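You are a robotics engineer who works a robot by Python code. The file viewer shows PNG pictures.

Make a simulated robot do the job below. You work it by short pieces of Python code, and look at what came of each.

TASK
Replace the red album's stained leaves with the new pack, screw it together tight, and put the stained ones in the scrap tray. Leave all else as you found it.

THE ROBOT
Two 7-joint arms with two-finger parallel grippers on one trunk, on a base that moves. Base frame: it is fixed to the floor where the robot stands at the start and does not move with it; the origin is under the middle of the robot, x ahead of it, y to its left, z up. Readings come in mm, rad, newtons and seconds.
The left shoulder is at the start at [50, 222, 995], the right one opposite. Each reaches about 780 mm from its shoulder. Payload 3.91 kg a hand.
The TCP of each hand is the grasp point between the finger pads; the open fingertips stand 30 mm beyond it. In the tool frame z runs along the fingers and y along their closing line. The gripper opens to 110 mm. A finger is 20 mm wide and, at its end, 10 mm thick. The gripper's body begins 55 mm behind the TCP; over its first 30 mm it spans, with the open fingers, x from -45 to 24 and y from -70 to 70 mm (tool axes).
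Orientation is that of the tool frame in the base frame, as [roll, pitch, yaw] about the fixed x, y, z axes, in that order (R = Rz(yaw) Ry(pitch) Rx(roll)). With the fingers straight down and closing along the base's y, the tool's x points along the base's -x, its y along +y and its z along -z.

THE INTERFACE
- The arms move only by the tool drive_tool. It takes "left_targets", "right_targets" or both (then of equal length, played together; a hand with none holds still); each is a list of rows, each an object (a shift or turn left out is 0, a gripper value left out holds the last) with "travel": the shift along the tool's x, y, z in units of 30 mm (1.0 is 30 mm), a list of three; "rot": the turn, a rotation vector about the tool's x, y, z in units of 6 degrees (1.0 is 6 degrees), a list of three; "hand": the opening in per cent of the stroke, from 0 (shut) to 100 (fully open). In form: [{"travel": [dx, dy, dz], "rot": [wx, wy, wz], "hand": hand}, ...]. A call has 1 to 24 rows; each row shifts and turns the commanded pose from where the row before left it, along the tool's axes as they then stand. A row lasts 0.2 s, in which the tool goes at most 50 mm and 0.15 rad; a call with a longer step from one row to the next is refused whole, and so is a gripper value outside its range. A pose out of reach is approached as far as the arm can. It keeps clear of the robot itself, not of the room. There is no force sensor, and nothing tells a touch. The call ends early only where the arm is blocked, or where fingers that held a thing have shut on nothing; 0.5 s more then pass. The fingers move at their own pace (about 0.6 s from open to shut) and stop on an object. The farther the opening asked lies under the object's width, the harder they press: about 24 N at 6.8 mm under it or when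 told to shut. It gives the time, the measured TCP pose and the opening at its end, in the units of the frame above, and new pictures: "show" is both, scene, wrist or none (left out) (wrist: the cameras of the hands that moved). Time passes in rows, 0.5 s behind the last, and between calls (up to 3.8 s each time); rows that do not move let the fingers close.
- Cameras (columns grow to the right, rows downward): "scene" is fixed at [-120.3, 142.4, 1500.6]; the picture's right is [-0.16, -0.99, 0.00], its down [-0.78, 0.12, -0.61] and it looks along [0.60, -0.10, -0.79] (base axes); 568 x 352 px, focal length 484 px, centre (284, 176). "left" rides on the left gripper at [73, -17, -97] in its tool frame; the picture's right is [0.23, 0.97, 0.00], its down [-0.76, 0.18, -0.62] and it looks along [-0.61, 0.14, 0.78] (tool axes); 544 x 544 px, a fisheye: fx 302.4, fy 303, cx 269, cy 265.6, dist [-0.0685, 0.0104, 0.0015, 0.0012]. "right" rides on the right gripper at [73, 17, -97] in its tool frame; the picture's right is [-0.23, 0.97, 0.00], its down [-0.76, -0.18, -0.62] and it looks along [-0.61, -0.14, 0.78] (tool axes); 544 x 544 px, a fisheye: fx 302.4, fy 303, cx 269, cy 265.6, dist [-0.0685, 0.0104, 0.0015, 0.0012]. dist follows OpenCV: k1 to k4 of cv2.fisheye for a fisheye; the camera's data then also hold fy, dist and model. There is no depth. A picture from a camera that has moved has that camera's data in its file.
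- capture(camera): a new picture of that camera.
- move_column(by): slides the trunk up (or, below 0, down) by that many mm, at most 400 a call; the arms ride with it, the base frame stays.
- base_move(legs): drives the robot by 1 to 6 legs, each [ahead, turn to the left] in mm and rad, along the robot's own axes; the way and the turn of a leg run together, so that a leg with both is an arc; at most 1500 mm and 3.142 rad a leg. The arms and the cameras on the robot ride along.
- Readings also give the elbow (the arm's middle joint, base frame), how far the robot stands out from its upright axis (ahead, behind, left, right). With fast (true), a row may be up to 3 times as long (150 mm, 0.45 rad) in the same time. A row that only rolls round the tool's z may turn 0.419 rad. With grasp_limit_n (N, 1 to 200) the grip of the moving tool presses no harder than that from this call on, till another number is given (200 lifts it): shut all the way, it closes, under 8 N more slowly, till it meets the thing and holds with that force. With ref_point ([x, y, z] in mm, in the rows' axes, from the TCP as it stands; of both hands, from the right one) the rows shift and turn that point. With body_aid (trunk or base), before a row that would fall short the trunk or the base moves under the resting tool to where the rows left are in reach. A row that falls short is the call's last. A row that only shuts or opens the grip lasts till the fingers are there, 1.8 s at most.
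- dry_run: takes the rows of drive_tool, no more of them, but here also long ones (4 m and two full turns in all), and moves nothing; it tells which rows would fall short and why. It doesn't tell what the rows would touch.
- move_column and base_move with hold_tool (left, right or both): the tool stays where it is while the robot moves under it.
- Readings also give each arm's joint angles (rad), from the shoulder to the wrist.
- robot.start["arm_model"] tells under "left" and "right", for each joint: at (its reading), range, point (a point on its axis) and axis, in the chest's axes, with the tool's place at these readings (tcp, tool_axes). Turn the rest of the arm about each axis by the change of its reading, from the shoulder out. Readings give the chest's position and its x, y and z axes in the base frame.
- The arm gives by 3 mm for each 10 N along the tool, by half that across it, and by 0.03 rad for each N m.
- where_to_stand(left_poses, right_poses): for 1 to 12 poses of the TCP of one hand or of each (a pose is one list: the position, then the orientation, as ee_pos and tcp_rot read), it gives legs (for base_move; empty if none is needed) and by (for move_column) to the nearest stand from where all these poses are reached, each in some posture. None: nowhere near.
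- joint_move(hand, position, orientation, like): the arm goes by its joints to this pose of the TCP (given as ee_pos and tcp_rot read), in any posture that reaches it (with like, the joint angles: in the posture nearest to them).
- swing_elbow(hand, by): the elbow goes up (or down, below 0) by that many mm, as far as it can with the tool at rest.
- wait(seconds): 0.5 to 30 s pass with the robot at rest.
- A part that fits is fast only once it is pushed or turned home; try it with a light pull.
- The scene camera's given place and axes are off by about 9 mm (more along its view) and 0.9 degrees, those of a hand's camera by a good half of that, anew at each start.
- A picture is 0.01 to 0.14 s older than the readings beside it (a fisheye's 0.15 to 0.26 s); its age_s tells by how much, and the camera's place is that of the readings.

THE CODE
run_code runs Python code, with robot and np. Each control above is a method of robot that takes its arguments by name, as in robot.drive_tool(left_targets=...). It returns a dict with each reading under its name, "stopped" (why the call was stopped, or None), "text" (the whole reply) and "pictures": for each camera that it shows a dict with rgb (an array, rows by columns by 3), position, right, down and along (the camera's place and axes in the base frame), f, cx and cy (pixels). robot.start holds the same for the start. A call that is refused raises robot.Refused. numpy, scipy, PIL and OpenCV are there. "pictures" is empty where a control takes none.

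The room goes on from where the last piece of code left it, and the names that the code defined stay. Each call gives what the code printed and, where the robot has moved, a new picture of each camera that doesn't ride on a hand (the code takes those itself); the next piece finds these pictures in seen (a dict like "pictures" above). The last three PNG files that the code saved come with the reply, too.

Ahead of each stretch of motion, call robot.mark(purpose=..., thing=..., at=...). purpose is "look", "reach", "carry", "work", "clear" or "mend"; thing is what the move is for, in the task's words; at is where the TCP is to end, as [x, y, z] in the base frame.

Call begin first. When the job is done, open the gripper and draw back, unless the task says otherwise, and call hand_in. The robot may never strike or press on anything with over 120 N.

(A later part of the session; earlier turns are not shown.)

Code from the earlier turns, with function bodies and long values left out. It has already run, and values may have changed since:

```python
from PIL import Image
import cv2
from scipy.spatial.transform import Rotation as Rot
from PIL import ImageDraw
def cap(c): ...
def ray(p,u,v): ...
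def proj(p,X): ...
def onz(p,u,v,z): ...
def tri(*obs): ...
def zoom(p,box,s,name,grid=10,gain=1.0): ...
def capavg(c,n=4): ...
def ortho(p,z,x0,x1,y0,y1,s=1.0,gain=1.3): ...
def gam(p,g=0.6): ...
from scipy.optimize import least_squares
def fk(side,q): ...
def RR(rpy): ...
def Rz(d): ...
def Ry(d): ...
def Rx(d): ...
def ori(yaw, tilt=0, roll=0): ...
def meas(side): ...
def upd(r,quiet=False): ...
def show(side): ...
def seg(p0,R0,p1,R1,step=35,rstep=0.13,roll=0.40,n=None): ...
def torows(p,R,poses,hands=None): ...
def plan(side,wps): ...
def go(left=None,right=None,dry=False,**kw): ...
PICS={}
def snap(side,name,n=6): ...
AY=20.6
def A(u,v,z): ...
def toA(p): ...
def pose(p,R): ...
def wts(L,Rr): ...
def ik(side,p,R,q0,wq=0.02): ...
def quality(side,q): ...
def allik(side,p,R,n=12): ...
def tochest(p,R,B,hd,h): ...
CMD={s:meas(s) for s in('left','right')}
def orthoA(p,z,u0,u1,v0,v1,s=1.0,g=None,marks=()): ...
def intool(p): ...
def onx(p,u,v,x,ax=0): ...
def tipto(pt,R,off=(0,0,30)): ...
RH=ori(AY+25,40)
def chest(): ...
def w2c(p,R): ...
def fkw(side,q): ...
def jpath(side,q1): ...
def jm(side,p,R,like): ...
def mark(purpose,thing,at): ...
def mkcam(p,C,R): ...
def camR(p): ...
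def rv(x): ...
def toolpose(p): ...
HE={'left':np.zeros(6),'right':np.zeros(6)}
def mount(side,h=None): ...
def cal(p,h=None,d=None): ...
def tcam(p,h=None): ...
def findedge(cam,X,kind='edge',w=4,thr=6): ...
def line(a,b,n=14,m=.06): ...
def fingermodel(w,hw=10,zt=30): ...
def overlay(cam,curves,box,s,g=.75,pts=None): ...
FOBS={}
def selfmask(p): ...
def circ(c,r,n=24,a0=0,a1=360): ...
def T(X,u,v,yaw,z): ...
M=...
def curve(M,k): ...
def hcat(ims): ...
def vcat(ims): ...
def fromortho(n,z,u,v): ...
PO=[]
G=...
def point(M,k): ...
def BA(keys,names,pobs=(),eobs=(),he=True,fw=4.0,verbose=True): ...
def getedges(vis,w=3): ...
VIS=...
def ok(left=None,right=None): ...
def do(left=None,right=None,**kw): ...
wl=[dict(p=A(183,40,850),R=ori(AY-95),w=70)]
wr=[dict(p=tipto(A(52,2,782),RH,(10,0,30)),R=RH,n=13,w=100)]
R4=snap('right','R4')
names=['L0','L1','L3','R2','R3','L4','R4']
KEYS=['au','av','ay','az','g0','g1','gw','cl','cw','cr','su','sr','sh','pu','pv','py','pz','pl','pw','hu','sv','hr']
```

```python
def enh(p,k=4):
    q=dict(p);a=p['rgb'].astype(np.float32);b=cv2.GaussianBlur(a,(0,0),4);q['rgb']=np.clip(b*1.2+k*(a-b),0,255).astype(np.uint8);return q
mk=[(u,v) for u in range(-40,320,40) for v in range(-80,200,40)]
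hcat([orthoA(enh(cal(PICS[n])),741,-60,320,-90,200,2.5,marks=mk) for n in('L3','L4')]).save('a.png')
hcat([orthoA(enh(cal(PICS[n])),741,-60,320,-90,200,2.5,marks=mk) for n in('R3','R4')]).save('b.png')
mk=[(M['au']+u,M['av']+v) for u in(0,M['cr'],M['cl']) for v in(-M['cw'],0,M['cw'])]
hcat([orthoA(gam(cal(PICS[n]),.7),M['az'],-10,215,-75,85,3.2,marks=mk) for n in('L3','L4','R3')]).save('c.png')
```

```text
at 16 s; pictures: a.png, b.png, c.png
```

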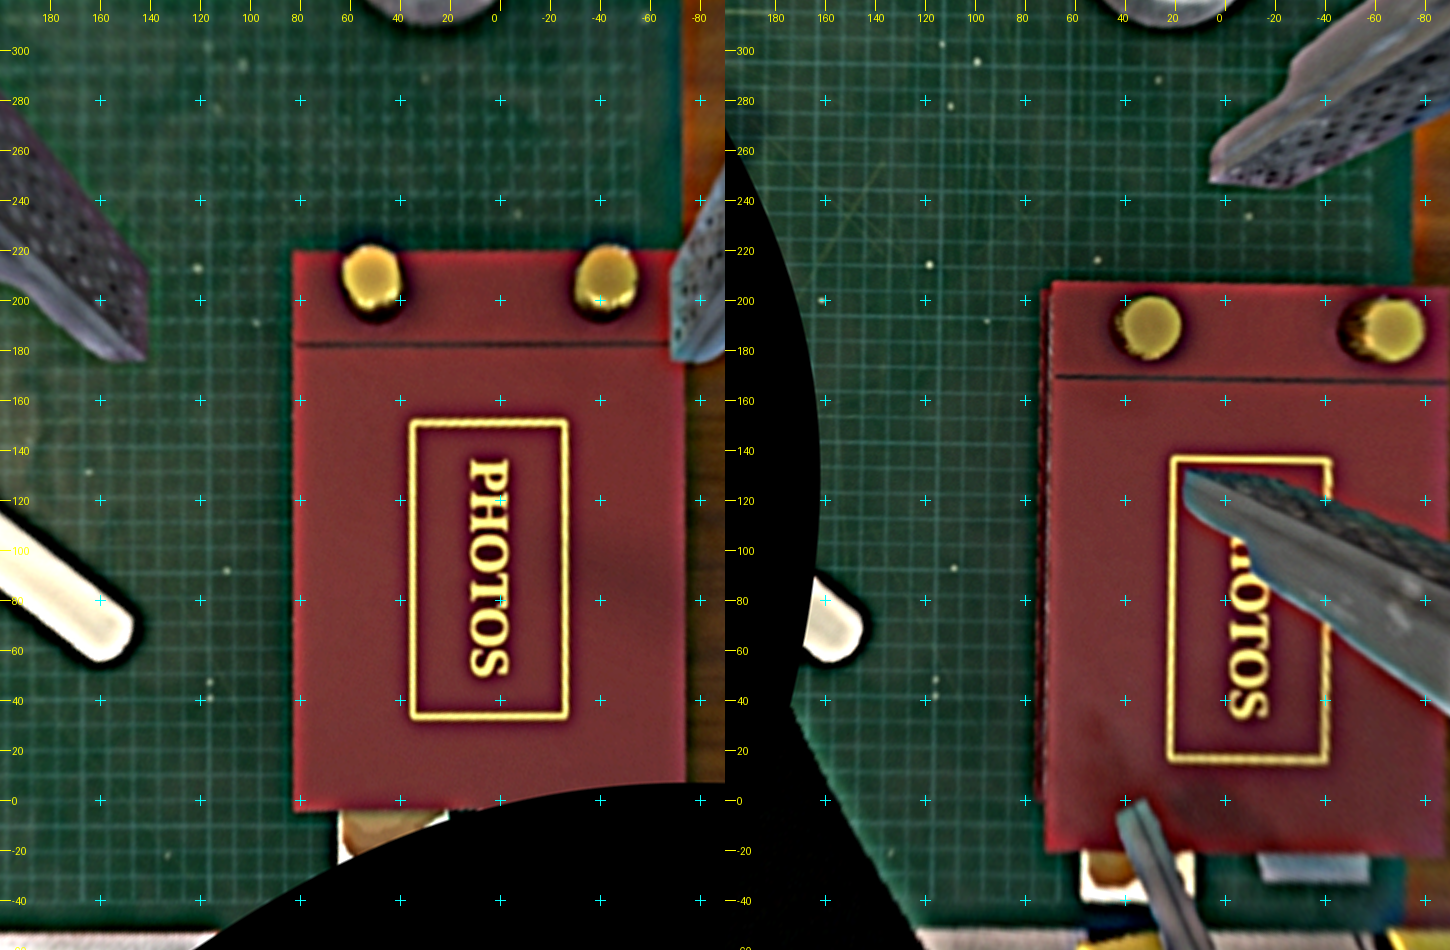

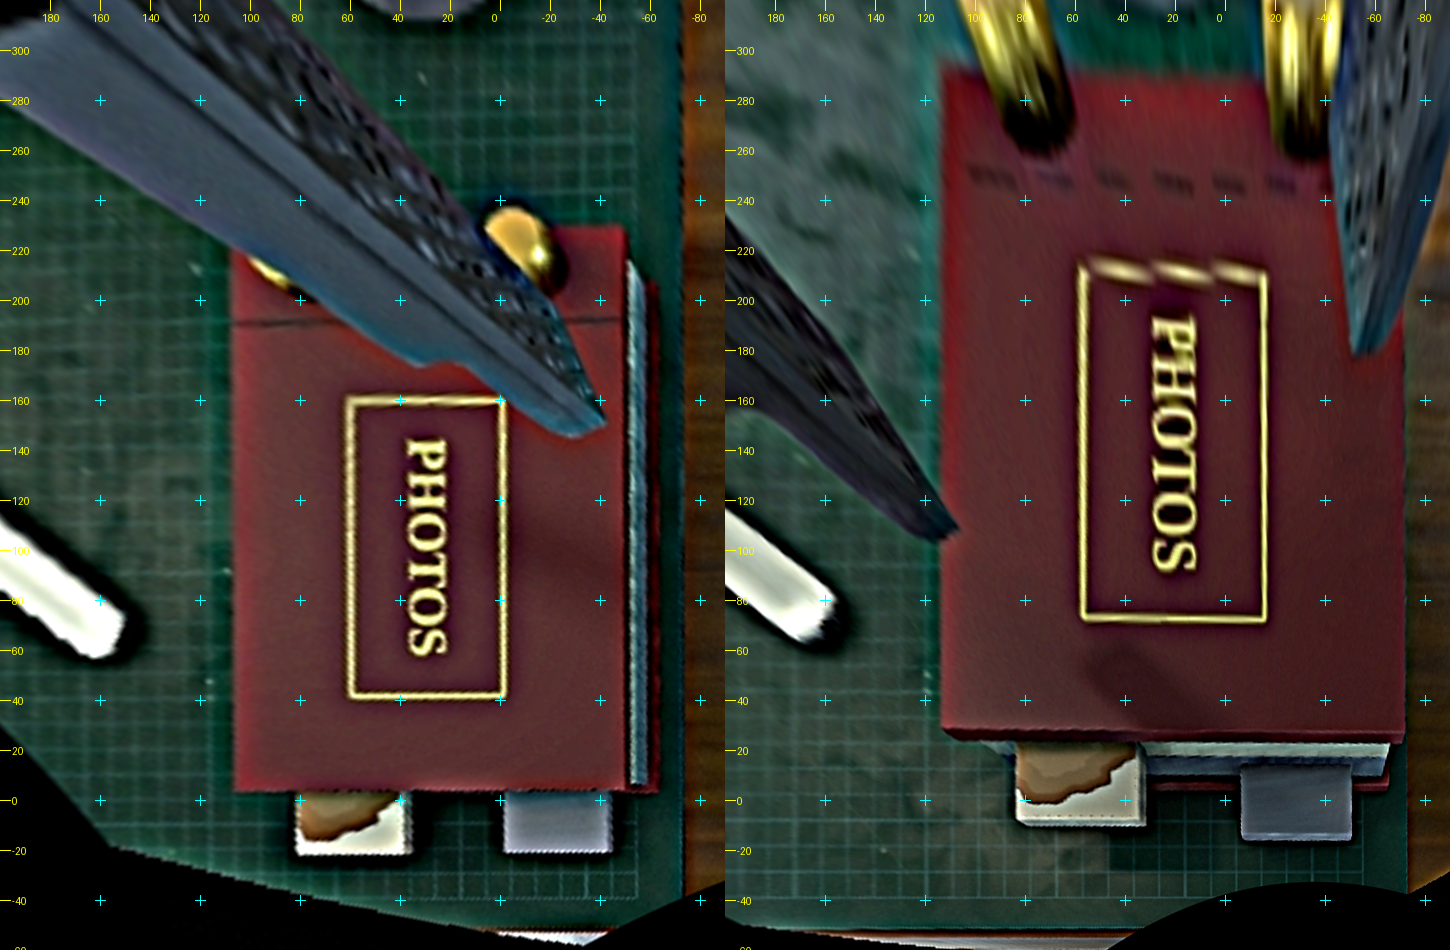

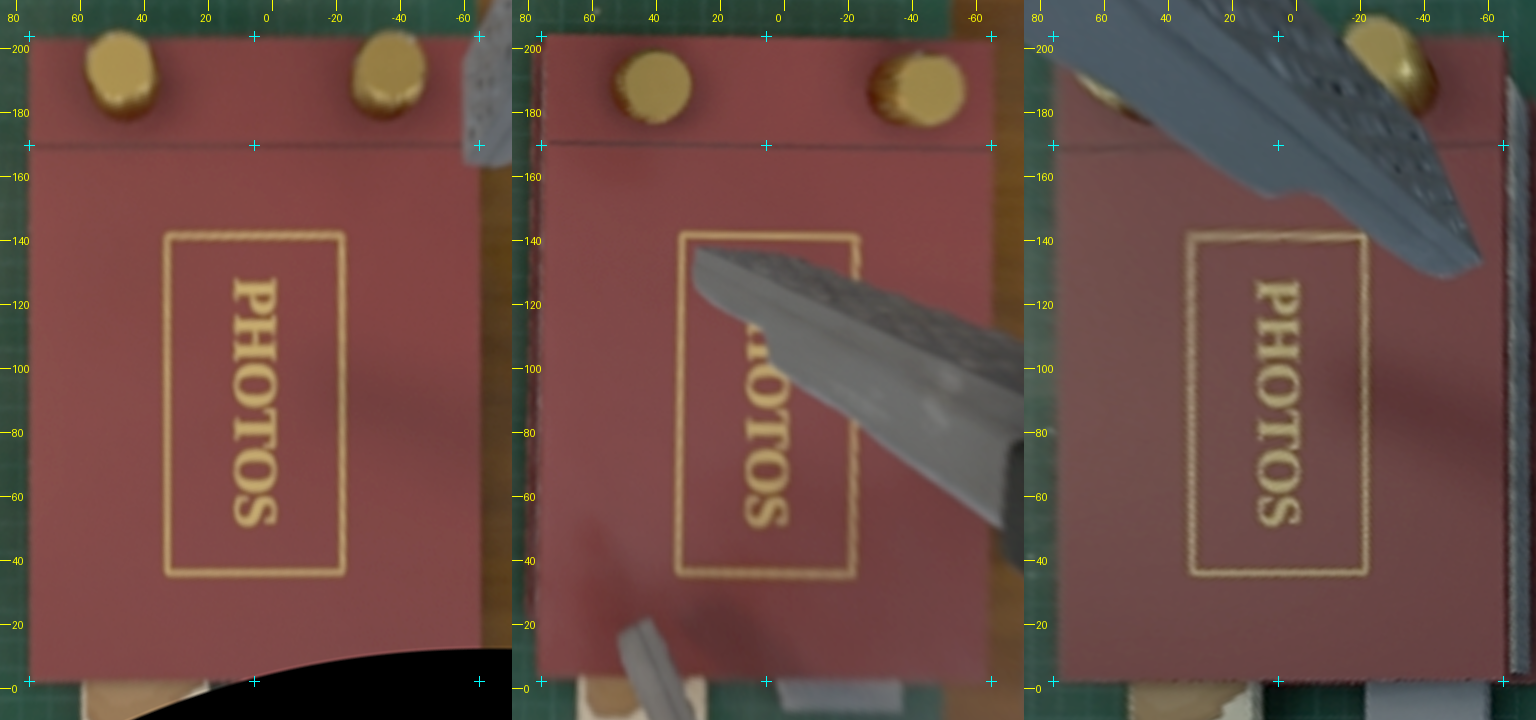

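```python
for s,n in(('left','L4'),('right','R4')):
    old=PICS[n];new=snap(s,n+'b')
    print(old['position'],new['position'],np.degrees(Rot.from_matrix(camR(new)@camR(old).T).as_rotvec()),old['age_s'],new['age_s'])
    g=lambda p:cv2.cvtColor(p['rgb'],cv2.COLOR_RGB2GRAY)
    pts=cv2.goodFeaturesToTrack(g(old),30,.02,15,mask=(~selfmask(old)).astype(np.uint8));p2,st,_=cv2.calcOpticalFlowPyrLK(g(old),g(new),pts,None)
    print(np.c_[pts[:,0],(p2-pts)[:,0]][:10])
```

```text
[482.  513.6 946.7] [482.  513.6 946.7] [ 0. -0.  0.] 0.205 0.205
[[459.   210.     0.03  -0.  ]
 [419.   227.     0.01   0.  ]
 [438.   205.     0.01  -0.  ]
 [ 35.   180.    -0.02  -0.  ]
 [ 39.   139.    -0.04   0.01]
 [ 21.   285.     0.01  -0.02]
 [ 31.   163.     0.    -0.02]
 [438.   225.     0.01  -0.  ]
 [ 11.   268.     0.03  -0.01]
 [119.   199.    -0.     0.03]]
[307.1 284.5 839.9] [307.1 284.5 839.9] [-0.  0.  0.] 0.223 0.223
[[377.   272.    -0.     0.  ]
 [341.   279.     0.    -0.  ]
 [522.   262.     0.01  -0.  ]
 [ 41.   321.    -0.01  -0.  ]
 [525.   282.     0.     0.01]
 [228.   289.    -0.     0.  ]
 [504.   302.     0.01  -0.  ]
 [104.   279.     0.01   0.  ]
 [244.   287.    -0.     0.  ]
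 [360.   269.    -0.     0.  ]]
at 16 s; pictures: none, as the robot has not moved
```

```python
def wait(t=.5): upd(robot.wait(seconds=t))
wait();show('left');show('right')
for s,n in(('left','L4'),('right','R4')):
    old=PICS[n];new=snap(s,n+'b')
    print(old['position'],new['position'],np.degrees(Rot.from_matrix(camR(new)@camR(old).T).as_rotvec()),old['age_s'],new['age_s'])
    pts=cv2.goodFeaturesToTrack(g(old),30,.02,15,mask=(~selfmask(old)).astype(np.uint8));p2,st,_=cv2.calcOpticalFlowPyrLK(g(old),g(new),pts,None)
    print(np.c_[pts[:,0],(p2-pts)[:,0]][:10])
```

```text
left [518.9 448.8 849.8] rpy [179.97   0.   105.42] w 70.1 err [ 0.67  2.27 -0.2 ] [ 0.01 -0.03 -0.18] q [1.672, 0.248, -1.606, 1.012, 1.66, -1.614, -1.114] t 16.4
right [402.3 357.7 811. ] rpy [ 179.62   39.82 -134.7 ] w 100.1 err [ 1.46  1.14 -0.41] [ 0.08  0.33 -0.06] q [1.766, 0.047, -1.861, 1.908, 0.953, -1.337, 1.808] t 16.4
[482.  513.6 946.7] [481.5 513.3 946.6] [ 0.04 -0.01  0.15] 0.205 0.212
[[459.   210.     1.64  -4.29]
 [419.   227.     1.56  -3.34]
 [438.   205.     1.3   -3.91]
 [ 35.   180.    -0.68   3.47]
 [ 39.   139.    -0.57   4.74]
 [ 21.   285.     4.32   3.77]
 [ 31.   163.    -0.63   0.  ]
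 [438.   225.     1.7   -3.89]
 [ 11.   268.     3.94   4.08]
 [119.   199.     0.11   2.59]]
[307.1 284.5 839.9] [307.  284.1 839.8] [0.09 0.06 0.04] 0.223 0.231
[[377.   272.    -1.96  -1.62]
 [341.   279.    -1.81  -1.43]
 [522.   262.    -1.45  -1.9 ]
 [ 41.   321.    -0.68   0.89]
 [525.   282.    -1.31  -1.86]
 [228.   289.    -2.71   0.13]
 [504.   302.    -1.19  -1.89]
 [104.   279.    -2.65   1.49]
 [244.   287.    -2.8    0.05]
 [360.   269.    -2.06  -1.45]]
at 16 s; pictures: scene
```

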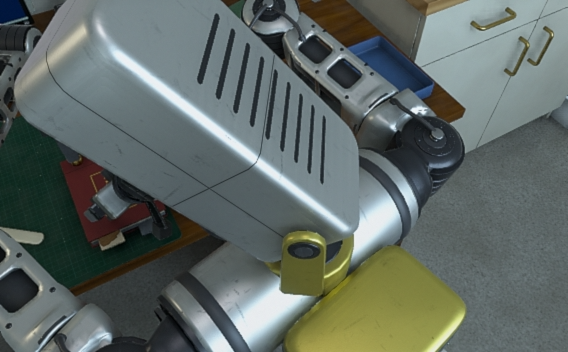

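```python
for n in('L4','R4'):
    old=PICS[n];new=PICS[n+'b']
    for i,(m,k,uv) in enumerate(PO):
        if m==n:
            p2,st,_=cv2.calcOpticalFlowPyrLK(g(old),g(new),np.float32([[uv]]),None,winSize=(11,11),maxLevel=1);PO[i]=(n,k,p2[0,0].astype(float))
    PICS[n]=new
for n in('L1','R2','R3'):PICS[n]['sig']=np.array([1,1,1,3,3,3.])
BA(['au','av','ay','az','g1','gw','pu','pv','py','pz','pl','pw','hu','sv'],names,PO)
VIS['L4']='gN gF gL gR cR cF cr sL sR'
for it in range(2): E=getedges(VIS);BA(KEYS,names,[o for o in PO if o[1][0]!='g'],E,verbose=it==1)
L4=PICS['L4'];R4=PICS['R4']
c=cal(R4)
def onu(c,x,y,u):
    o,d=ray(c,x,y);o=toA(o);d=Rz(-AY)@d;return o+d*(u-o[0])/d[0]
def plane_img(p,O,ex,ey,w,h,s,marks=()):
    xs=np.arange(w[0],w[1],1/s);ys=np.arange(h[1],h[0],-1/s);X,Y=np.meshgrid(xs,ys)
    P=np.array(O)+X.ravel()[:,None]*ex+Y.ravel()[:,None]*ey;uv=proj(p,P).astype(np.float32)
    im=Image.fromarray(cv2.remap(p['rgb'],uv[:,0].reshape(X.shape),uv[:,1].reshape(X.shape),cv2.INTER_CUBIC));d=ImageDraw.Draw(im)
    for x in range(int(np.ceil(w[0]/5))*5,int(w[1]),5): d.line([(x-w[0])*s,0,(x-w[0])*s,8],fill='yellow');d.text(((x-w[0])*s-6,9),str(x),fill='yellow')
    for y in range(int(np.ceil(h[0]/5))*5,int(h[1]),5): d.line([0,(h[1]-y)*s,8,(h[1]-y)*s],fill='yellow');d.text((10,(h[1]-y)*s-5),str(y),fill='yellow')
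    for a,b in marks:
        x,y=(a-w[0])*s,(h[1]-b)*s;d.line([x-5,y,x+5,y],fill='cyan');d.line([x,y-5,x,y+5],fill='cyan')
    return im
EU,EV,EZ=Rz(AY).T
zoom(gam(R4,.65),(100,20,280,130),8,'a.png');zoom(gam(R4,.65),(290,50,440,150),9,'b.png')
zoom(gam(L4,.7),(230,110,315,305),6,'c.png')
```

```text
au=2.19(0.39) av=4.18(0.41) ay=0.42(0.16) az=766.46(0.58) g1=138.27(0.30) gw=27.07(0.10) pu=224.42(1.17) pv=-341.28(0.97) py=90.42(0.21) pz=758.29(0.99) pl=194.75(0.80) pw=67.23(0.51) hu=181.85(0.75) sv=40.63(0.51)
{'left': array([ -1.25,   3.9 ,  -2.73,   2.52, -11.89, -10.32]), 'right': array([ 1.08,  1.04, -5.51, -9.55, -3.34, 10.59])} [0.4  0.43 0.62 2.49 2.54 2.41 0.45 0.47 0.72 2.56 2.97 2.75]
{'L0': [0.4, 0.1, 0.2, 0.1, -1.0, 0.4], 'L1': [0.4, 0.7, -0.1, -0.4, 2.8, -0.1], 'L3': [-0.1, 0.2, -0.1, 0.0, -0.0, -0.1], 'R2': [1.1, 0.2, 0.5, -0.6, -3.0, 0.8], 'R3': [-2.1, 0.8, -0.5, 3.6, 6.4, -3.3], 'L4': [0.1, -0.1, 0.2, -0.2, 0.3, 0.3], 'R4': [-0.3, -0.5, -0.3, -0.3, -0.5, 0.1]}
pt rms 0.3301769723567885
au=2.61(0.49) av=4.95(0.36) ay=0.20(0.12) az=766.97(0.60) g0=33.79(0.39) g1=138.20(0.47) gw=27.08(0.07) cl=199.82(0.57) cw=69.74(0.17) cr=166.11(0.51) su=183.76(0.53) sr=9.45(0.19) sh=12.27(0.44) pu=222.78(0.86) pv=-340.82(0.78) py=90.32(0.16) pz=759.29(0.77) pl=193.88(0.64) pw=66.96(0.28) hu=181.02(0.54) sv=40.00(0.14) hr=3.31(0.16)
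{'left': array([ -0.84,   4.25,  -3.73,   1.36, -12.79,  -6.82]), 'right': array([  1.15,   0.92,  -5.64, -11.87,  -4.96,  11.42])} [0.3  0.35 0.78 1.73 1.75 2.2  0.36 0.41 0.66 2.12 2.21 2.28]
{'L0': [0.5, -0.0, -0.0, -0.0, -0.7, 0.2], 'L1': [-0.4, 0.6, 0.8, -0.6, 3.2, -0.3], 'L3': [-0.1, 0.0, -0.0, -0.4, -0.5, 0.3], 'R2': [0.6, 0.5, -0.2, -3.8, -3.7, 3.0], 'R3': [-1.5, -0.2, -0.5, 4.2, 11.9, -3.5], 'L4': [0.3, 0.1, 0.1, -0.1, -0.3, 0.1], 'R4': [-0.4, -0.3, -0.1, 0.7, -1.4, -0.1]}
pt rms 0.40800866499988153
L0.cL:0.59/0.17 L1.cF:-0.42/0.96 L3.cF:0.03/0.73 L3.cN:0.21/0.67 R2.cF:0.15/0.66 R3.cL:-0.33/0.13 R3.hL:-0.32/0.22 R3.pR:-0.47/0.20 R4.cF:0.86/0.62 med 0.09483751589601257
at 16 s; pictures: a.png, b.png, c.png
```

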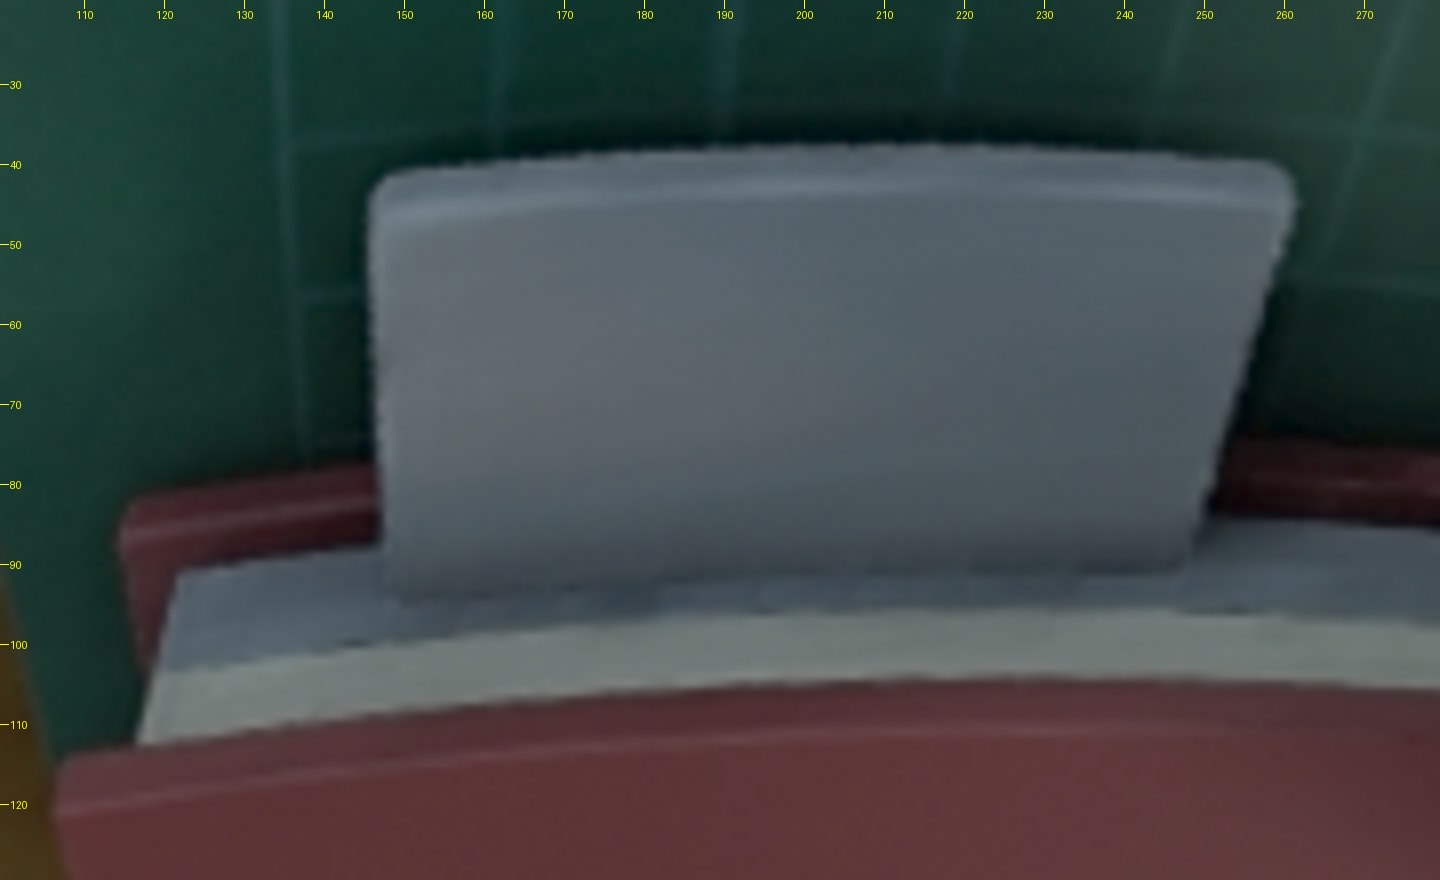

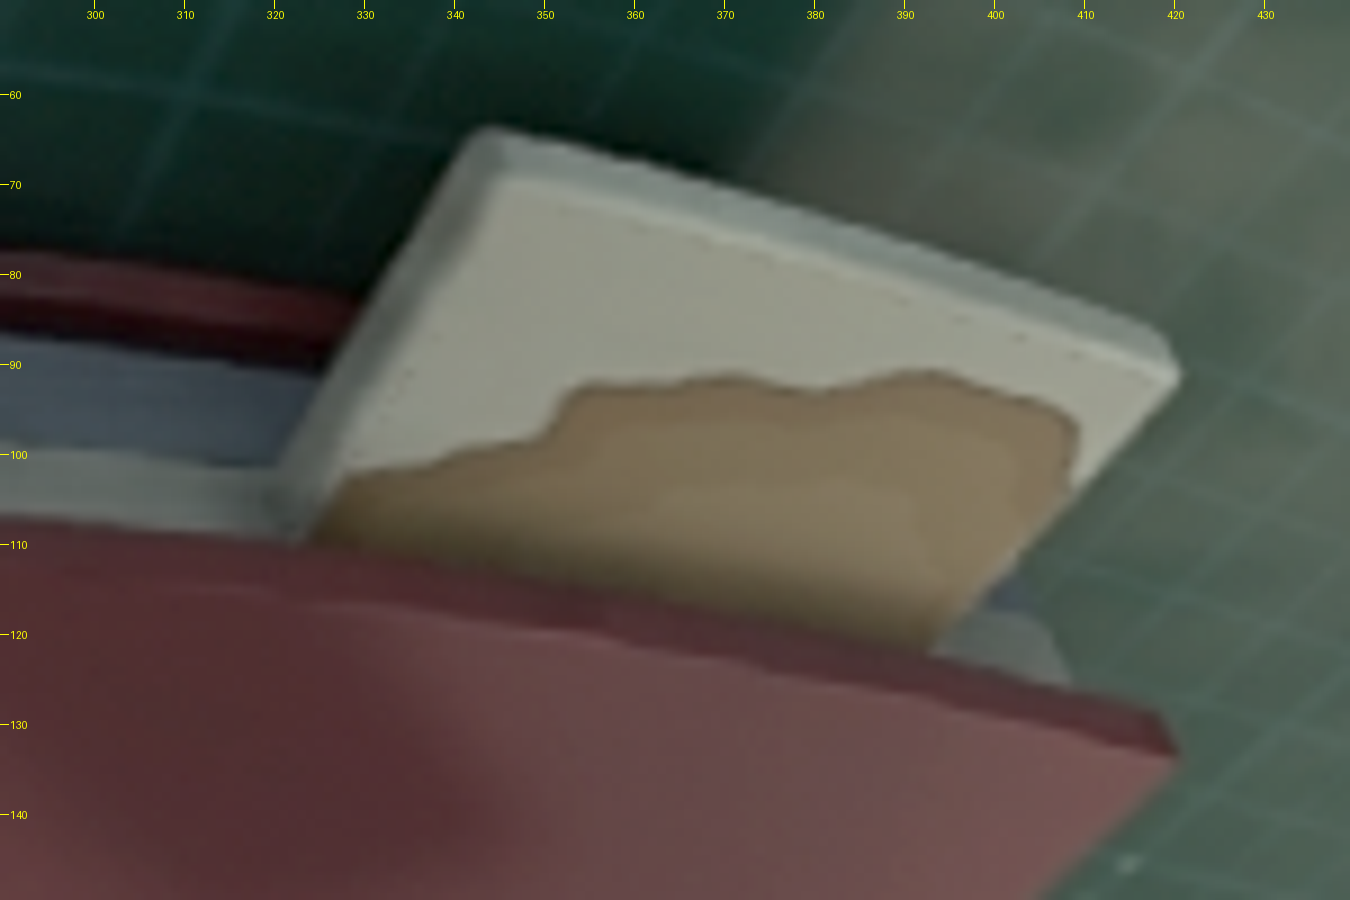

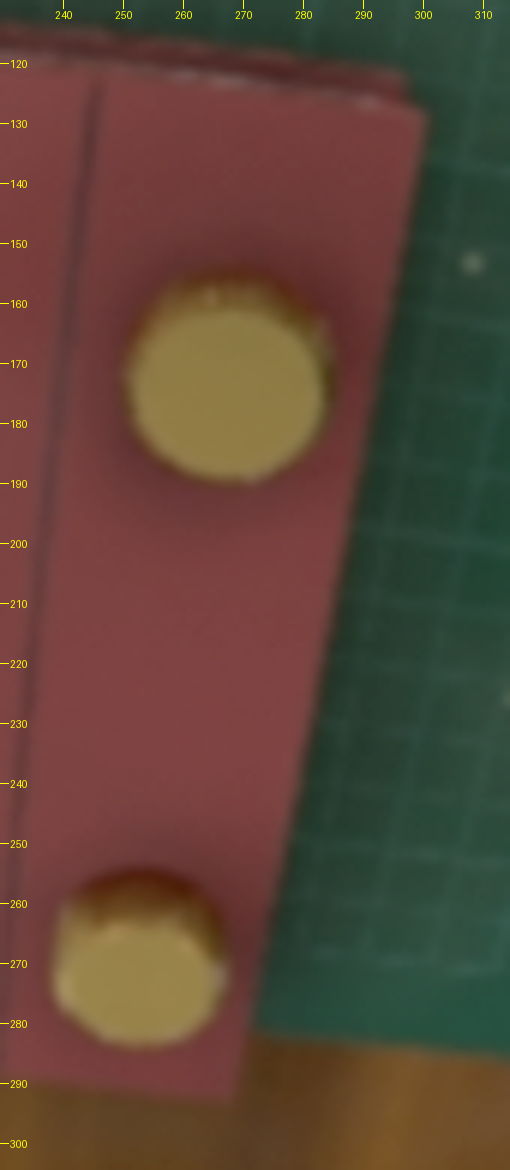

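```python
c=cal(R4)
for nm,uv,u in[('cov top',(106.5,121),2.9),('cov bot',(107,114.5),2.9),('grey bot',(121.5,91),5.9),('grey top',(119,103.5),5.9),('back top',(114.5,87.5),2.9),('back bot',(116,82.5),2.9),('gtab root top R',(148,94.5),5.9),('gtab root top L',(248.5,91),5.7),('stab root bot',(320,102.5),5.6),('stab root top',(322.5,110),5.6)]:print(nm,onu(c,*uv,u))
for uv in[(344.5,69.5),(420.5,91.3)]:print('stab',toA(onz(c,*uv,762)))
print('stab bot',onu(c,343,63.5,-18))
def AL(u,v,z=0): return T([u,v,z],M['au'],M['av'],M['ay'],0)
def sync(side,p):
    t,R=p['tp'] if 'tp' in p else toolpose(p);d=p.get('d',np.zeros(6));CMD[side]=(t+d[:3],rv(d[3:]/1000)@R)
sync('left',L4);sync('right',R4)
wl=[dict(p=AL(184,40,815),R=ori(AY-192),w=38),dict(p=AL(184,40,800.5),n=2)]
wr=[dict(p=tipto(A(53,4,769),RH,(10,0,30)),R=RH,n=4),dict(d=[0,0,-5],n=5)]
mark('reach',"red album's left screw",AL(184,40,800))
do(wl,wr);wait();show('left');show('right')
L5=snap('left','L5');R5=snap('right','R5')
vcat([overlay(cal(PICS[n]),[curve(M,k) for k in'gN gF gL gR cr cF cL cR sL180 sR180'.split()],b,3) for n,b in(('L5',(100,100,500,330)),('R5',(100,150,500,330)))]).save('a.png')
```

```text
cov top [  2.9  -64.35 766.91]
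cov bot [  2.9  -64.68 763.47]
grey bot [  5.9  -61.55 747.42]
grey top [  5.9  -61.5  755.18]
back top [  2.9  -64.14 747.82]
back bot [  2.9  -64.04 744.53]
gtab root top R [  5.9  -49.98 752.03]
gtab root top L [  5.7   -9.81 752.42]
stab root bot [  5.6   20.86 756.15]
stab root top [  5.6   20.67 760.84]
stab [-20.04  18.59 762.  ]
stab [-20.4   57.76 762.  ]
stab bot [-18.    21.58 754.83]
left [520.3 453.  801. ] rpy [-179.85    0.11    8.94] w 38.1 err [0.8 0.  0.5] [0.13 0.14 0.34] q [1.58, 0.253, -1.609, 1.011, 1.595, -1.546, -2.808] t 20.0
right [400.3 358.6 795.7] rpy [-179.91   40.28 -134.53] w 99.7 err [-0.77 -0.19  2.29] [ 0.15 -0.25 -0.19] q [1.733, 0.028, -1.89, 1.894, 0.906, -1.335, 1.831] t 20.0
left [520.3 452.8 801.1] rpy [-179.85    0.      8.94] w 38.1 err [ 0.8 -0.2  0.6] [0.15 0.02 0.34] q [1.58, 0.253, -1.609, 1.012, 1.595, -1.546, -2.806] t 20.5
right [400.3 358.6 795.7] rpy [-179.91   40.28 -134.53] w 99.7 err [-0.77 -0.19  2.29] [ 0.15 -0.25 -0.19] q [1.733, 0.028, -1.89, 1.894, 0.906, -1.335, 1.831] t 20.5
at 21 s; pictures: scene, a.png
```

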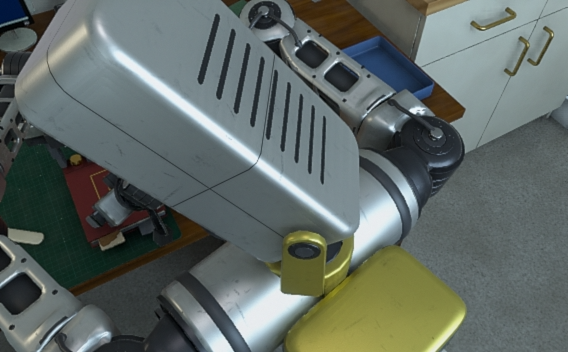

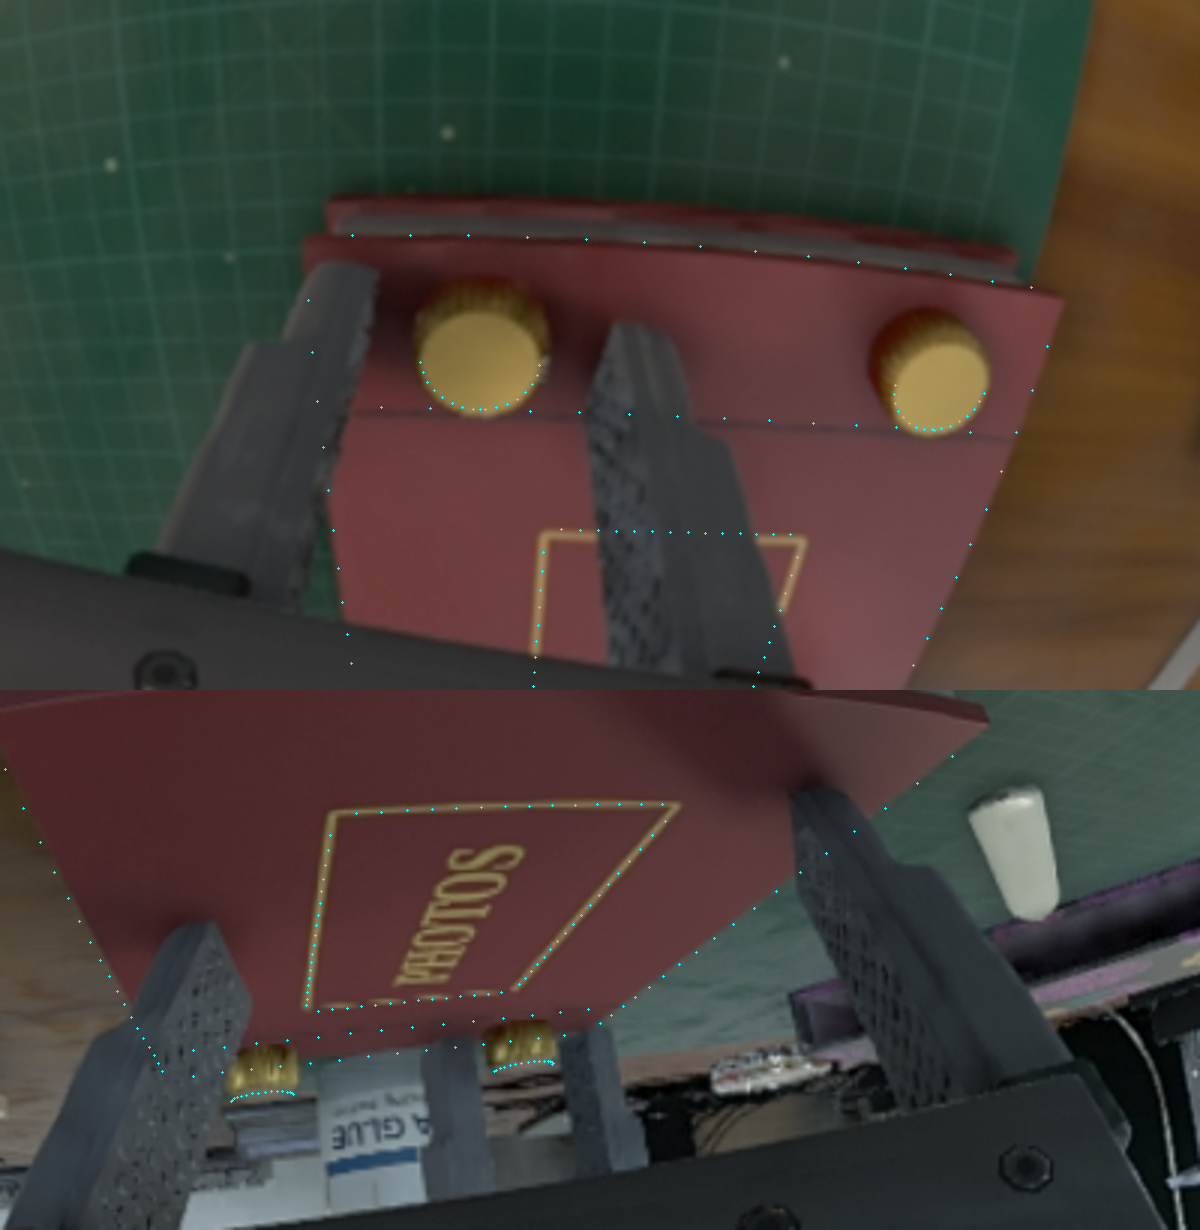

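```python
VIS.update({'L5':'gF gL cR cr sL sR','R5':'gN gL gR cL','L1':'gN gL gR cL cR','L3':'gN gF gL gR cL cR cr sL sR hL pR','R4':'gN gL gR cL'})
names+=['L5','R5']
for it in range(2): E=getedges(VIS);BA(KEYS,names,[o for o in PO if o[1][0]!='g'],E,verbose=it==1)
def tp(p):
    t,R=p['tp'];d=p.get('d',np.zeros(6));return t+d[:3],rv(d[3:]/1000)@R
t,R=tp(L5);print('screw top in tool',R.T@(AL(M['su'],M['sv'],M['az']+M['sh'])-t))
t,R=tp(R5);print('right tips',[toA(t+R@[10,s*52,30]) for s in(1,-1)])
def fitcircle(p,c0,r0,fixz=True,fixr=False,a0=0,a1=360,cam=None,w=3):
    cam=cam or tcam(p);x=np.r_[c0,r0].astype(float)
    for it in range(3):
        m,n,k=findedge(cam,circ(x[:3],x[3],40,a0,a1),w=w,thr=2);x1=x.copy()
        x=least_squares(lambda x:np.r_[((proj(cam,circ(x[:3],x[3],40,a0,a1))-m)*n).sum(1)[k],(x[2]-c0[2])*100*fixz,(x[3]-r0)*100*fixr,(x-x1)*.01],x,loss='soft_l1',f_scale=.3).x
    return x
t,R=tp(L5);c0=R.T@(AL(M['su'],M['sv'],M['az']+M['sh'])-t);x=fitcircle(L5,c0,9.5);print(x)
overlay(tcam(L5),fingermodel(38.1)+[circ(x[:3],x[3],40)],(170,160,350,300),6).save('a.png')
```

```text
au=1.55(12.21) av=5.01(0.32) ay=0.20(0.12) az=767.09(0.51) g0=34.70(12.21) g1=138.97(12.21) gw=27.05(0.06) cl=200.55(12.21) cw=69.63(0.14) cr=166.82(12.21) su=184.50(12.21) sr=9.40(0.14) sh=12.18(0.31) pu=222.50(0.84) pv=-340.62(0.73) py=90.33(0.16) pz=759.24(0.70) pl=193.85(0.62) pw=66.89(0.27) hu=180.97(0.53) sv=39.91(0.11) hr=3.31(0.16)
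{'left': array([ -0.7 ,   4.27,  -3.36,   1.79, -13.3 ,  -6.92]), 'right': array([  1.03,   0.91,  -5.95, -12.97,  -4.01,  11.73])} [0.28 0.32 0.66 1.47 1.71 2.1  0.34 0.4  0.63 2.06 2.05 2.09]
{'L0': [0.5, 0.0, -0.0, 0.1, -0.8, 0.2], 'L1': [-0.4, 0.7, 0.7, 0.7, 1.2, -0.2], 'L3': [-0.2, 0.1, 0.1, -0.4, 0.0, 0.2], 'R2': [0.6, 0.5, -0.4, -4.5, -3.9, 3.4], 'R3': [-1.5, -0.1, -0.8, 3.7, 11.5, -3.5], 'L4': [0.1, -0.1, 0.2, -0.3, -0.1, -0.0], 'R4': [-0.3, -0.2, -0.2, 0.4, -0.6, 0.2], 'L5': [0.3, 0.0, -0.2, 0.1, -0.2, 0.1], 'R5': [-0.2, -0.1, 0.2, 0.6, -0.5, -0.1]}
pt rms 0.4090481395621865
L0.cL:0.62/0.18 R2.cF:0.17/0.66 R3.hL:-0.32/0.22 R3.pR:-0.44/0.20 L5.cr:0.24/0.59 med 0.09088096095730995
screw top in tool [ 0.01 -0.52 21.96]
right tips [array([ 30.68,  51.35, 766.34]), array([ 74.4 , -43.01, 766.4 ])]
[-0.   -0.52 21.96  9.38]
at 21 s; pictures: a.png
```

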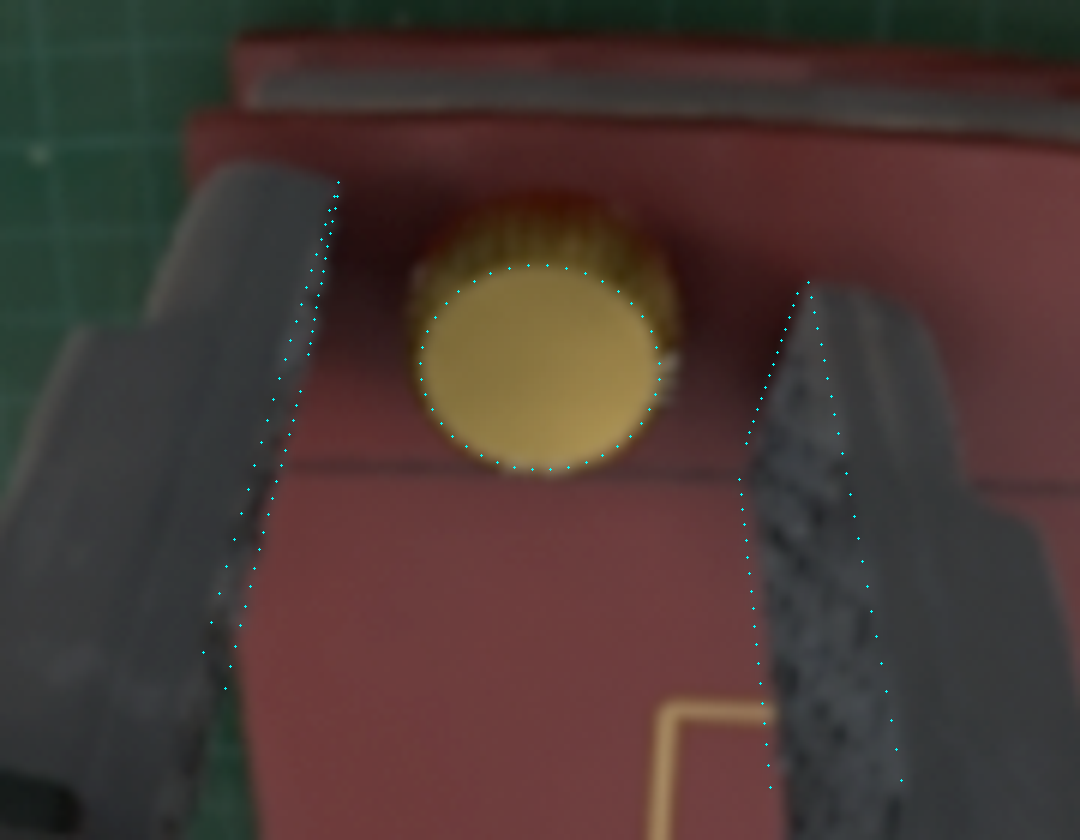

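```python
s_=2.7-M['au'];M['au']+=s_
for k in('g0','g1','cl','cr','su'):M[k]-=s_
KEYS.remove('g0')
def spin(side,deg,w0=None,w1=None,rate=.38,**kw):
    # deg>0: anticlockwise seen from above (hand pointing down)
    n=int(np.ceil(abs(np.radians(deg))/rate));rows=[]
    if w0 is not None:rows.append({'hand':w0/1.1})
    rows+=[{'rot':[0,0,-deg/n/6]} for _ in range(n)]
    if w1 is not None:rows.append({'hand':w1/1.1})
    r=robot.drive_tool(**{side+'_targets':rows},**kw);upd(r)
    p,R=CMD[side];CMD[side]=(p,R@Rz(-deg));show(side)
    if r.get('stopped') or 'out of reach' in r['text']: print(r['text']);raise RuntimeError('spin stopped')
def grip(side,w,**kw):
    r=robot.drive_tool(**{side+'_targets':[{'hand':w/1.1}]},**kw);upd(r);show(side)
R=CMD['left'][1]
mark('work',"red album's left screw",AL(184,40,799))
go([dict(d=R@[0,-.5,2])]);grip('left',0)
spin('left',322);wait()
L6=snap('left','L6');R6=snap('right','R6')
vcat([overlay(cal(L6),[curve(M,k) for k in'gN gF gL gR cr cF cL cR sL150 sR180'.split()],(100,100,500,330),3),hcat([overlay(cal(p),[],(200,235,320,295),5) for p in(R5,R6)])]).save('a.png')
```

```text
left [519.7 453.4 798.4] rpy [-179.85    0.11    8.94] w 38.1 err [ 0.27 -0.09 -0.1 ] [0.13 0.14 0.34] q [1.576, 0.253, -1.609, 1.009, 1.593, -1.545, -2.81] t 21.0
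left [519.6 453.4 798.4] rpy [-179.85    0.      8.94] w 20.9 err [ 0.17 -0.09 -0.1 ] [0.15 0.02 0.34] q [1.576, 0.253, -1.611, 1.009, 1.592, -1.545, -2.81] t 21.6
left [519.2 453.7 799.2] rpy [-179.79   -0.06  -28.76] w 20.9 err [-0.23  0.21  0.7 ] [ 0.15 -0.15  0.64] q [1.63, 0.251, -1.714, 1.014, 1.684, -1.491, 2.815] t 25.1
at 26 s; pictures: scene, a.png
```

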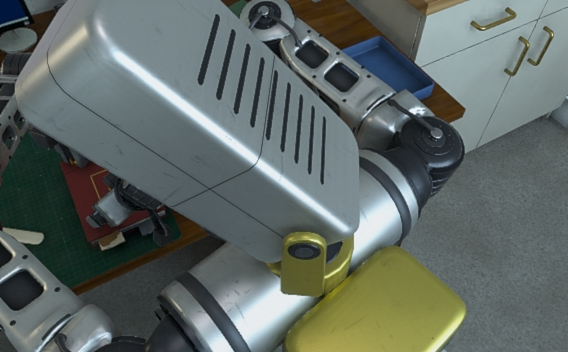

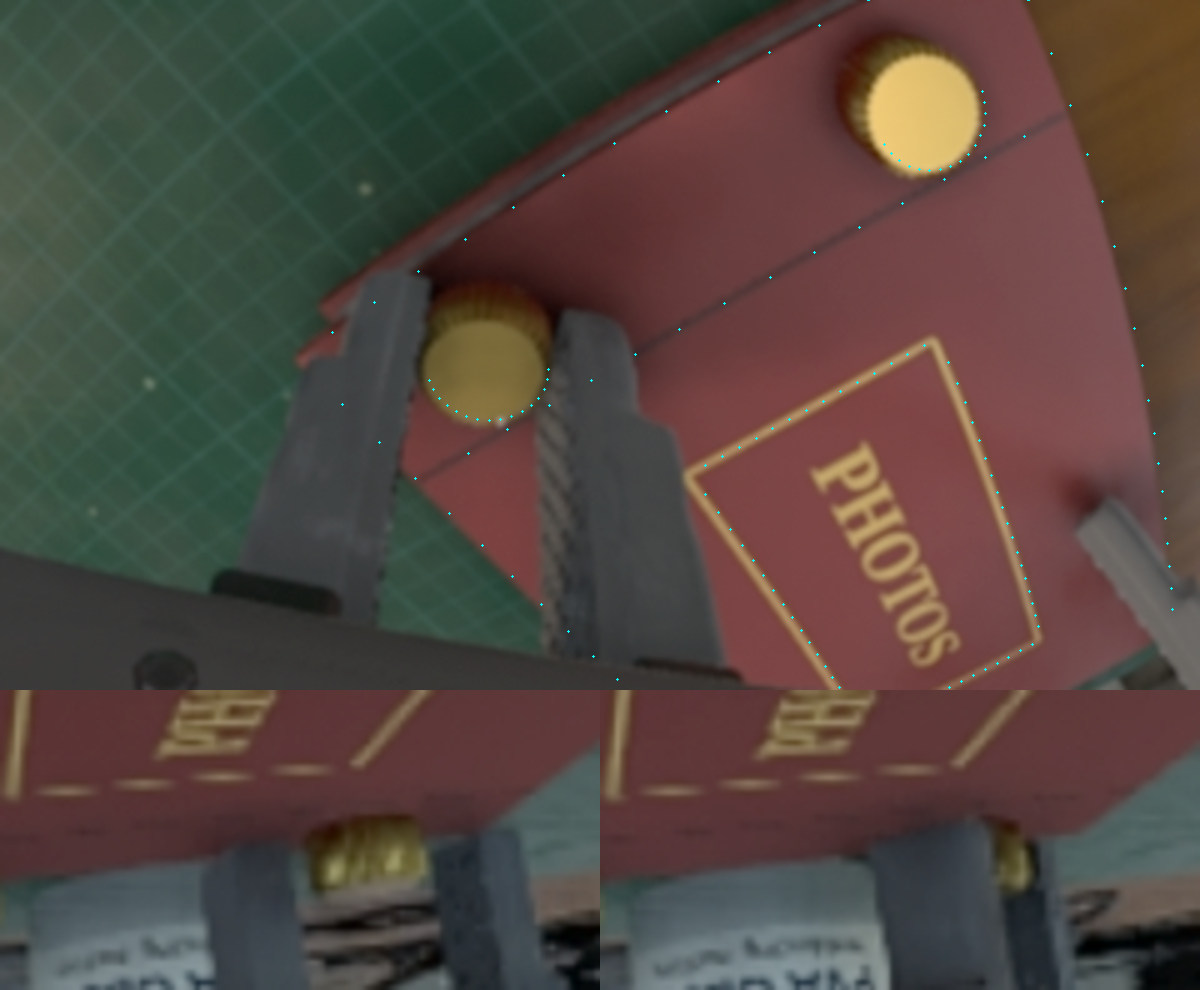

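```python
def locate(n,vis,w=(5,3,2),sig=(3,3,3,4,4,10)):
    p=PICS[n];p.pop('d',None);d=np.zeros(6)
    for ww in w:
        E=getedges({n:vis},ww);Xs=[curve(M,e[1])[e[4]] for e in E];X=np.vstack(Xs);m=np.vstack([e[2][e[4]] for e in E]);nn=np.vstack([e[3][e[4]] for e in E])
        s=least_squares(lambda d:np.r_[((proj(cal(p,d=d),X)-m)*nn).sum(1),d/sig],d,loss='soft_l1',f_scale=.3);d=s.x;p['d']=d
    print(n,'located',d,'res',np.median(abs(s.fun)).round(2));return d
def screw_h(n,sg,h0):
    p=PICS[n];c=cal(p);x=np.array([h0,9.4]);mk=selfmask(p)
    f=lambda x:circ(AL(M['su'],sg*M['sv'],M['az']+M['sh']+x[0]),x[1],48)
    for w in(4,3,2):
        m,nn,k=findedge(c,f(x),w=w,thr=2)
        s=least_squares(lambda x:np.r_[((proj(c,f(x))-m)*nn).sum(1)[k],(x[1]-9.4)*2],x,loss='soft_l1',f_scale=.3);x=s.x
    print(n,'screw',sg,'rise',x,'res',np.median(abs(s.fun)).round(2));return x[0],f(x)
locate('L6','gN gF gL gR cr cR sR');screw_h('L6',1,1);screw_h('L6',-1,0)
spin('left',-322,w0=32,w1=0);go([dict(d=[0,0,1.5])]);spin('left',322);wait()
L7=snap('left','L7');R7=snap('right','R7')
locate('L7','gN gF gL gR cr cR sR');h,X=screw_h('L7',1,2)
vcat([overlay(cal(L7),[X],(170,150,370,280),6),hcat([overlay(cal(p),[],(200,235,320,295),5) for p in(R6,R7)])]).save('a.png')
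```

```text
L6 located [ 0.36 -1.15  0.17  0.56 -0.12 -0.44] res 0.05
L6 screw 1 rise [0.35 9.39] res 0.38
L6 screw -1 rise [-0.03  9.41] res 0.06
left [519.6 453.2 799.1] rpy [-179.79   -0.06    8.54] w 20.9 err [ 0.17 -0.29  0.6 ] [ 0.21 -0.03 -0.06] q [1.585, 0.253, -1.623, 1.012, 1.604, -1.536, -2.813] t 29.9
left [519.6 453.2 799.1] rpy [-179.79   -0.06    8.54] w 20.9 err [ 0.17 -0.29 -0.9 ] [ 0.21 -0.03 -0.06] q [1.585, 0.253, -1.623, 1.012, 1.604, -1.536, -2.812] t 30.3
left [519.2 452.7 800.3] rpy [179.97   0.06 -29.16] w 20.8 err [-0.23 -0.79  0.3 ] [-0.    0.07  0.24] q [1.623, 0.248, -1.714, 1.009, 1.682, -1.487, 2.806] t 33.7
L7 located [ 0.77 -0.34  0.01  0.74 -1.25  3.42] res 0.06
L7 screw 1 rise [0.9  9.36] res 0.42
at 34 s; pictures: scene, a.png
```

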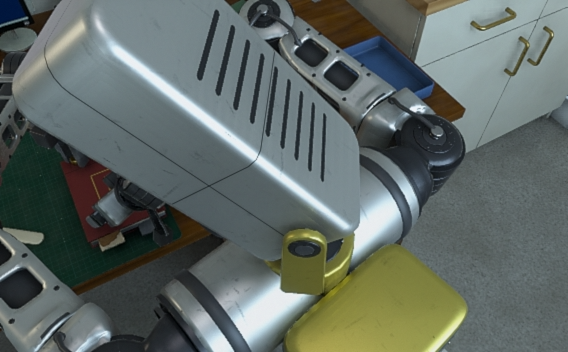

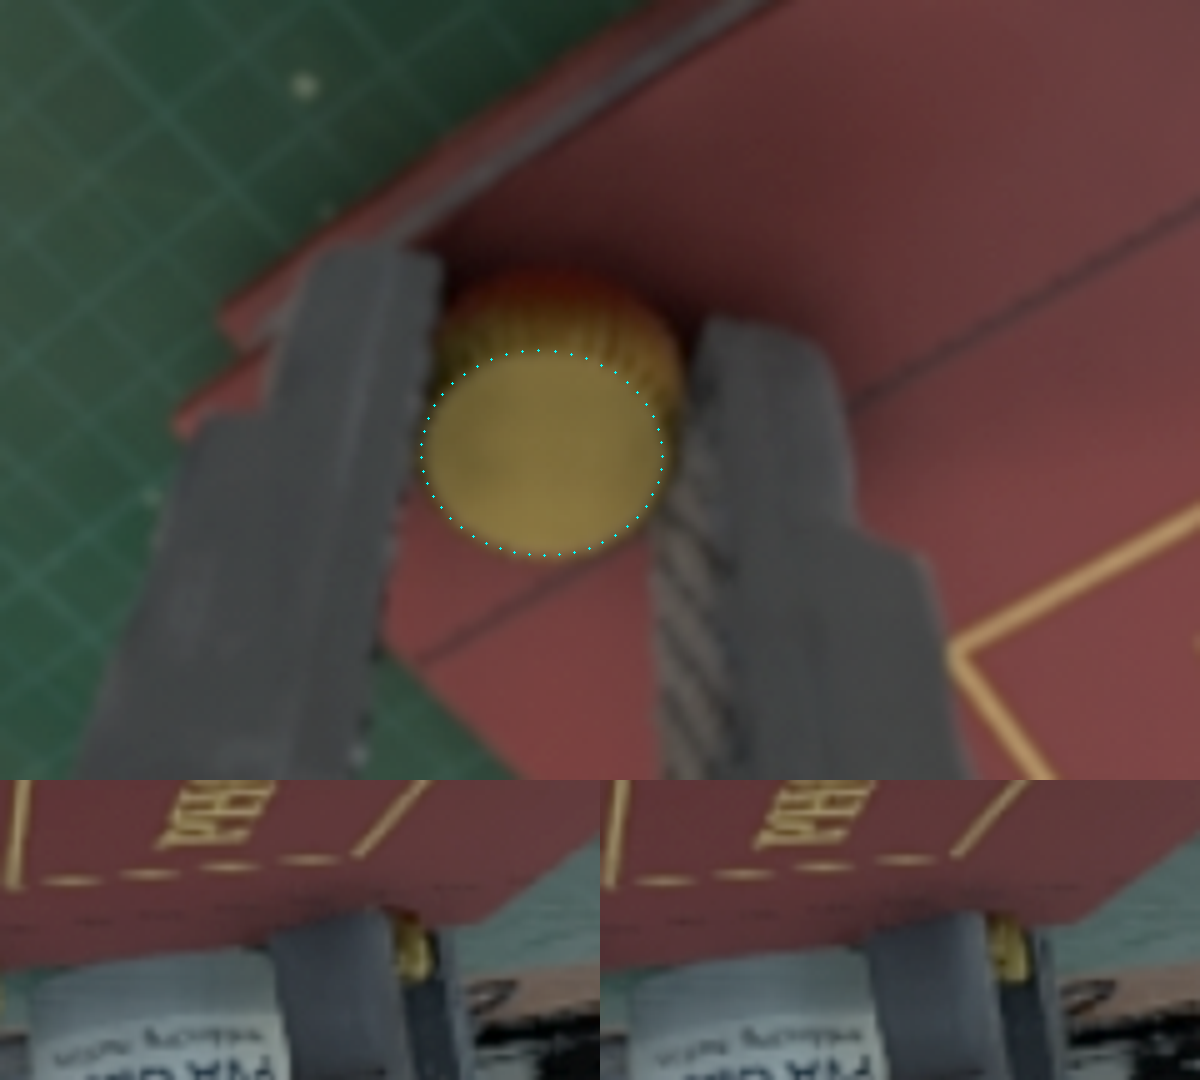

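```python
go([dict(d=[0,0,3])]);wait();show('left')
L8=snap('left','L8');R8=snap('right','R8')
locate('L8','gN gF gL gR cr cR sR');h,X=screw_h('L8',1,2)
vcat([overlay(cal(L8),[X],(170,150,370,280),6),hcat([overlay(cal(p),[],(200,235,320,295),5) for p in(R7,R8)])]).save('a.png')
```

```text
left [519.1 452.7 800.4] rpy [179.97   0.06 -29.28] w 20.8 err [-0.33 -0.79 -2.6 ] [-0.    0.07  0.12] q [1.623, 0.25, -1.712, 1.011, 1.681, -1.489, 2.806] t 34.6
left [519.6 452.3 800.9] rpy [-179.91    0.06  -29.28] w 20.8 err [ 0.17 -1.19 -2.1 ] [0.11 0.01 0.12] q [1.625, 0.25, -1.712, 1.014, 1.681, -1.489, 2.808] t 35.2
L8 located [ 0.9  -0.36 -0.1  -0.47  1.73  3.29] res 0.08
L8 screw 1 rise [1.29 9.35] res 0.21
at 35 s; pictures: scene, a.png
```

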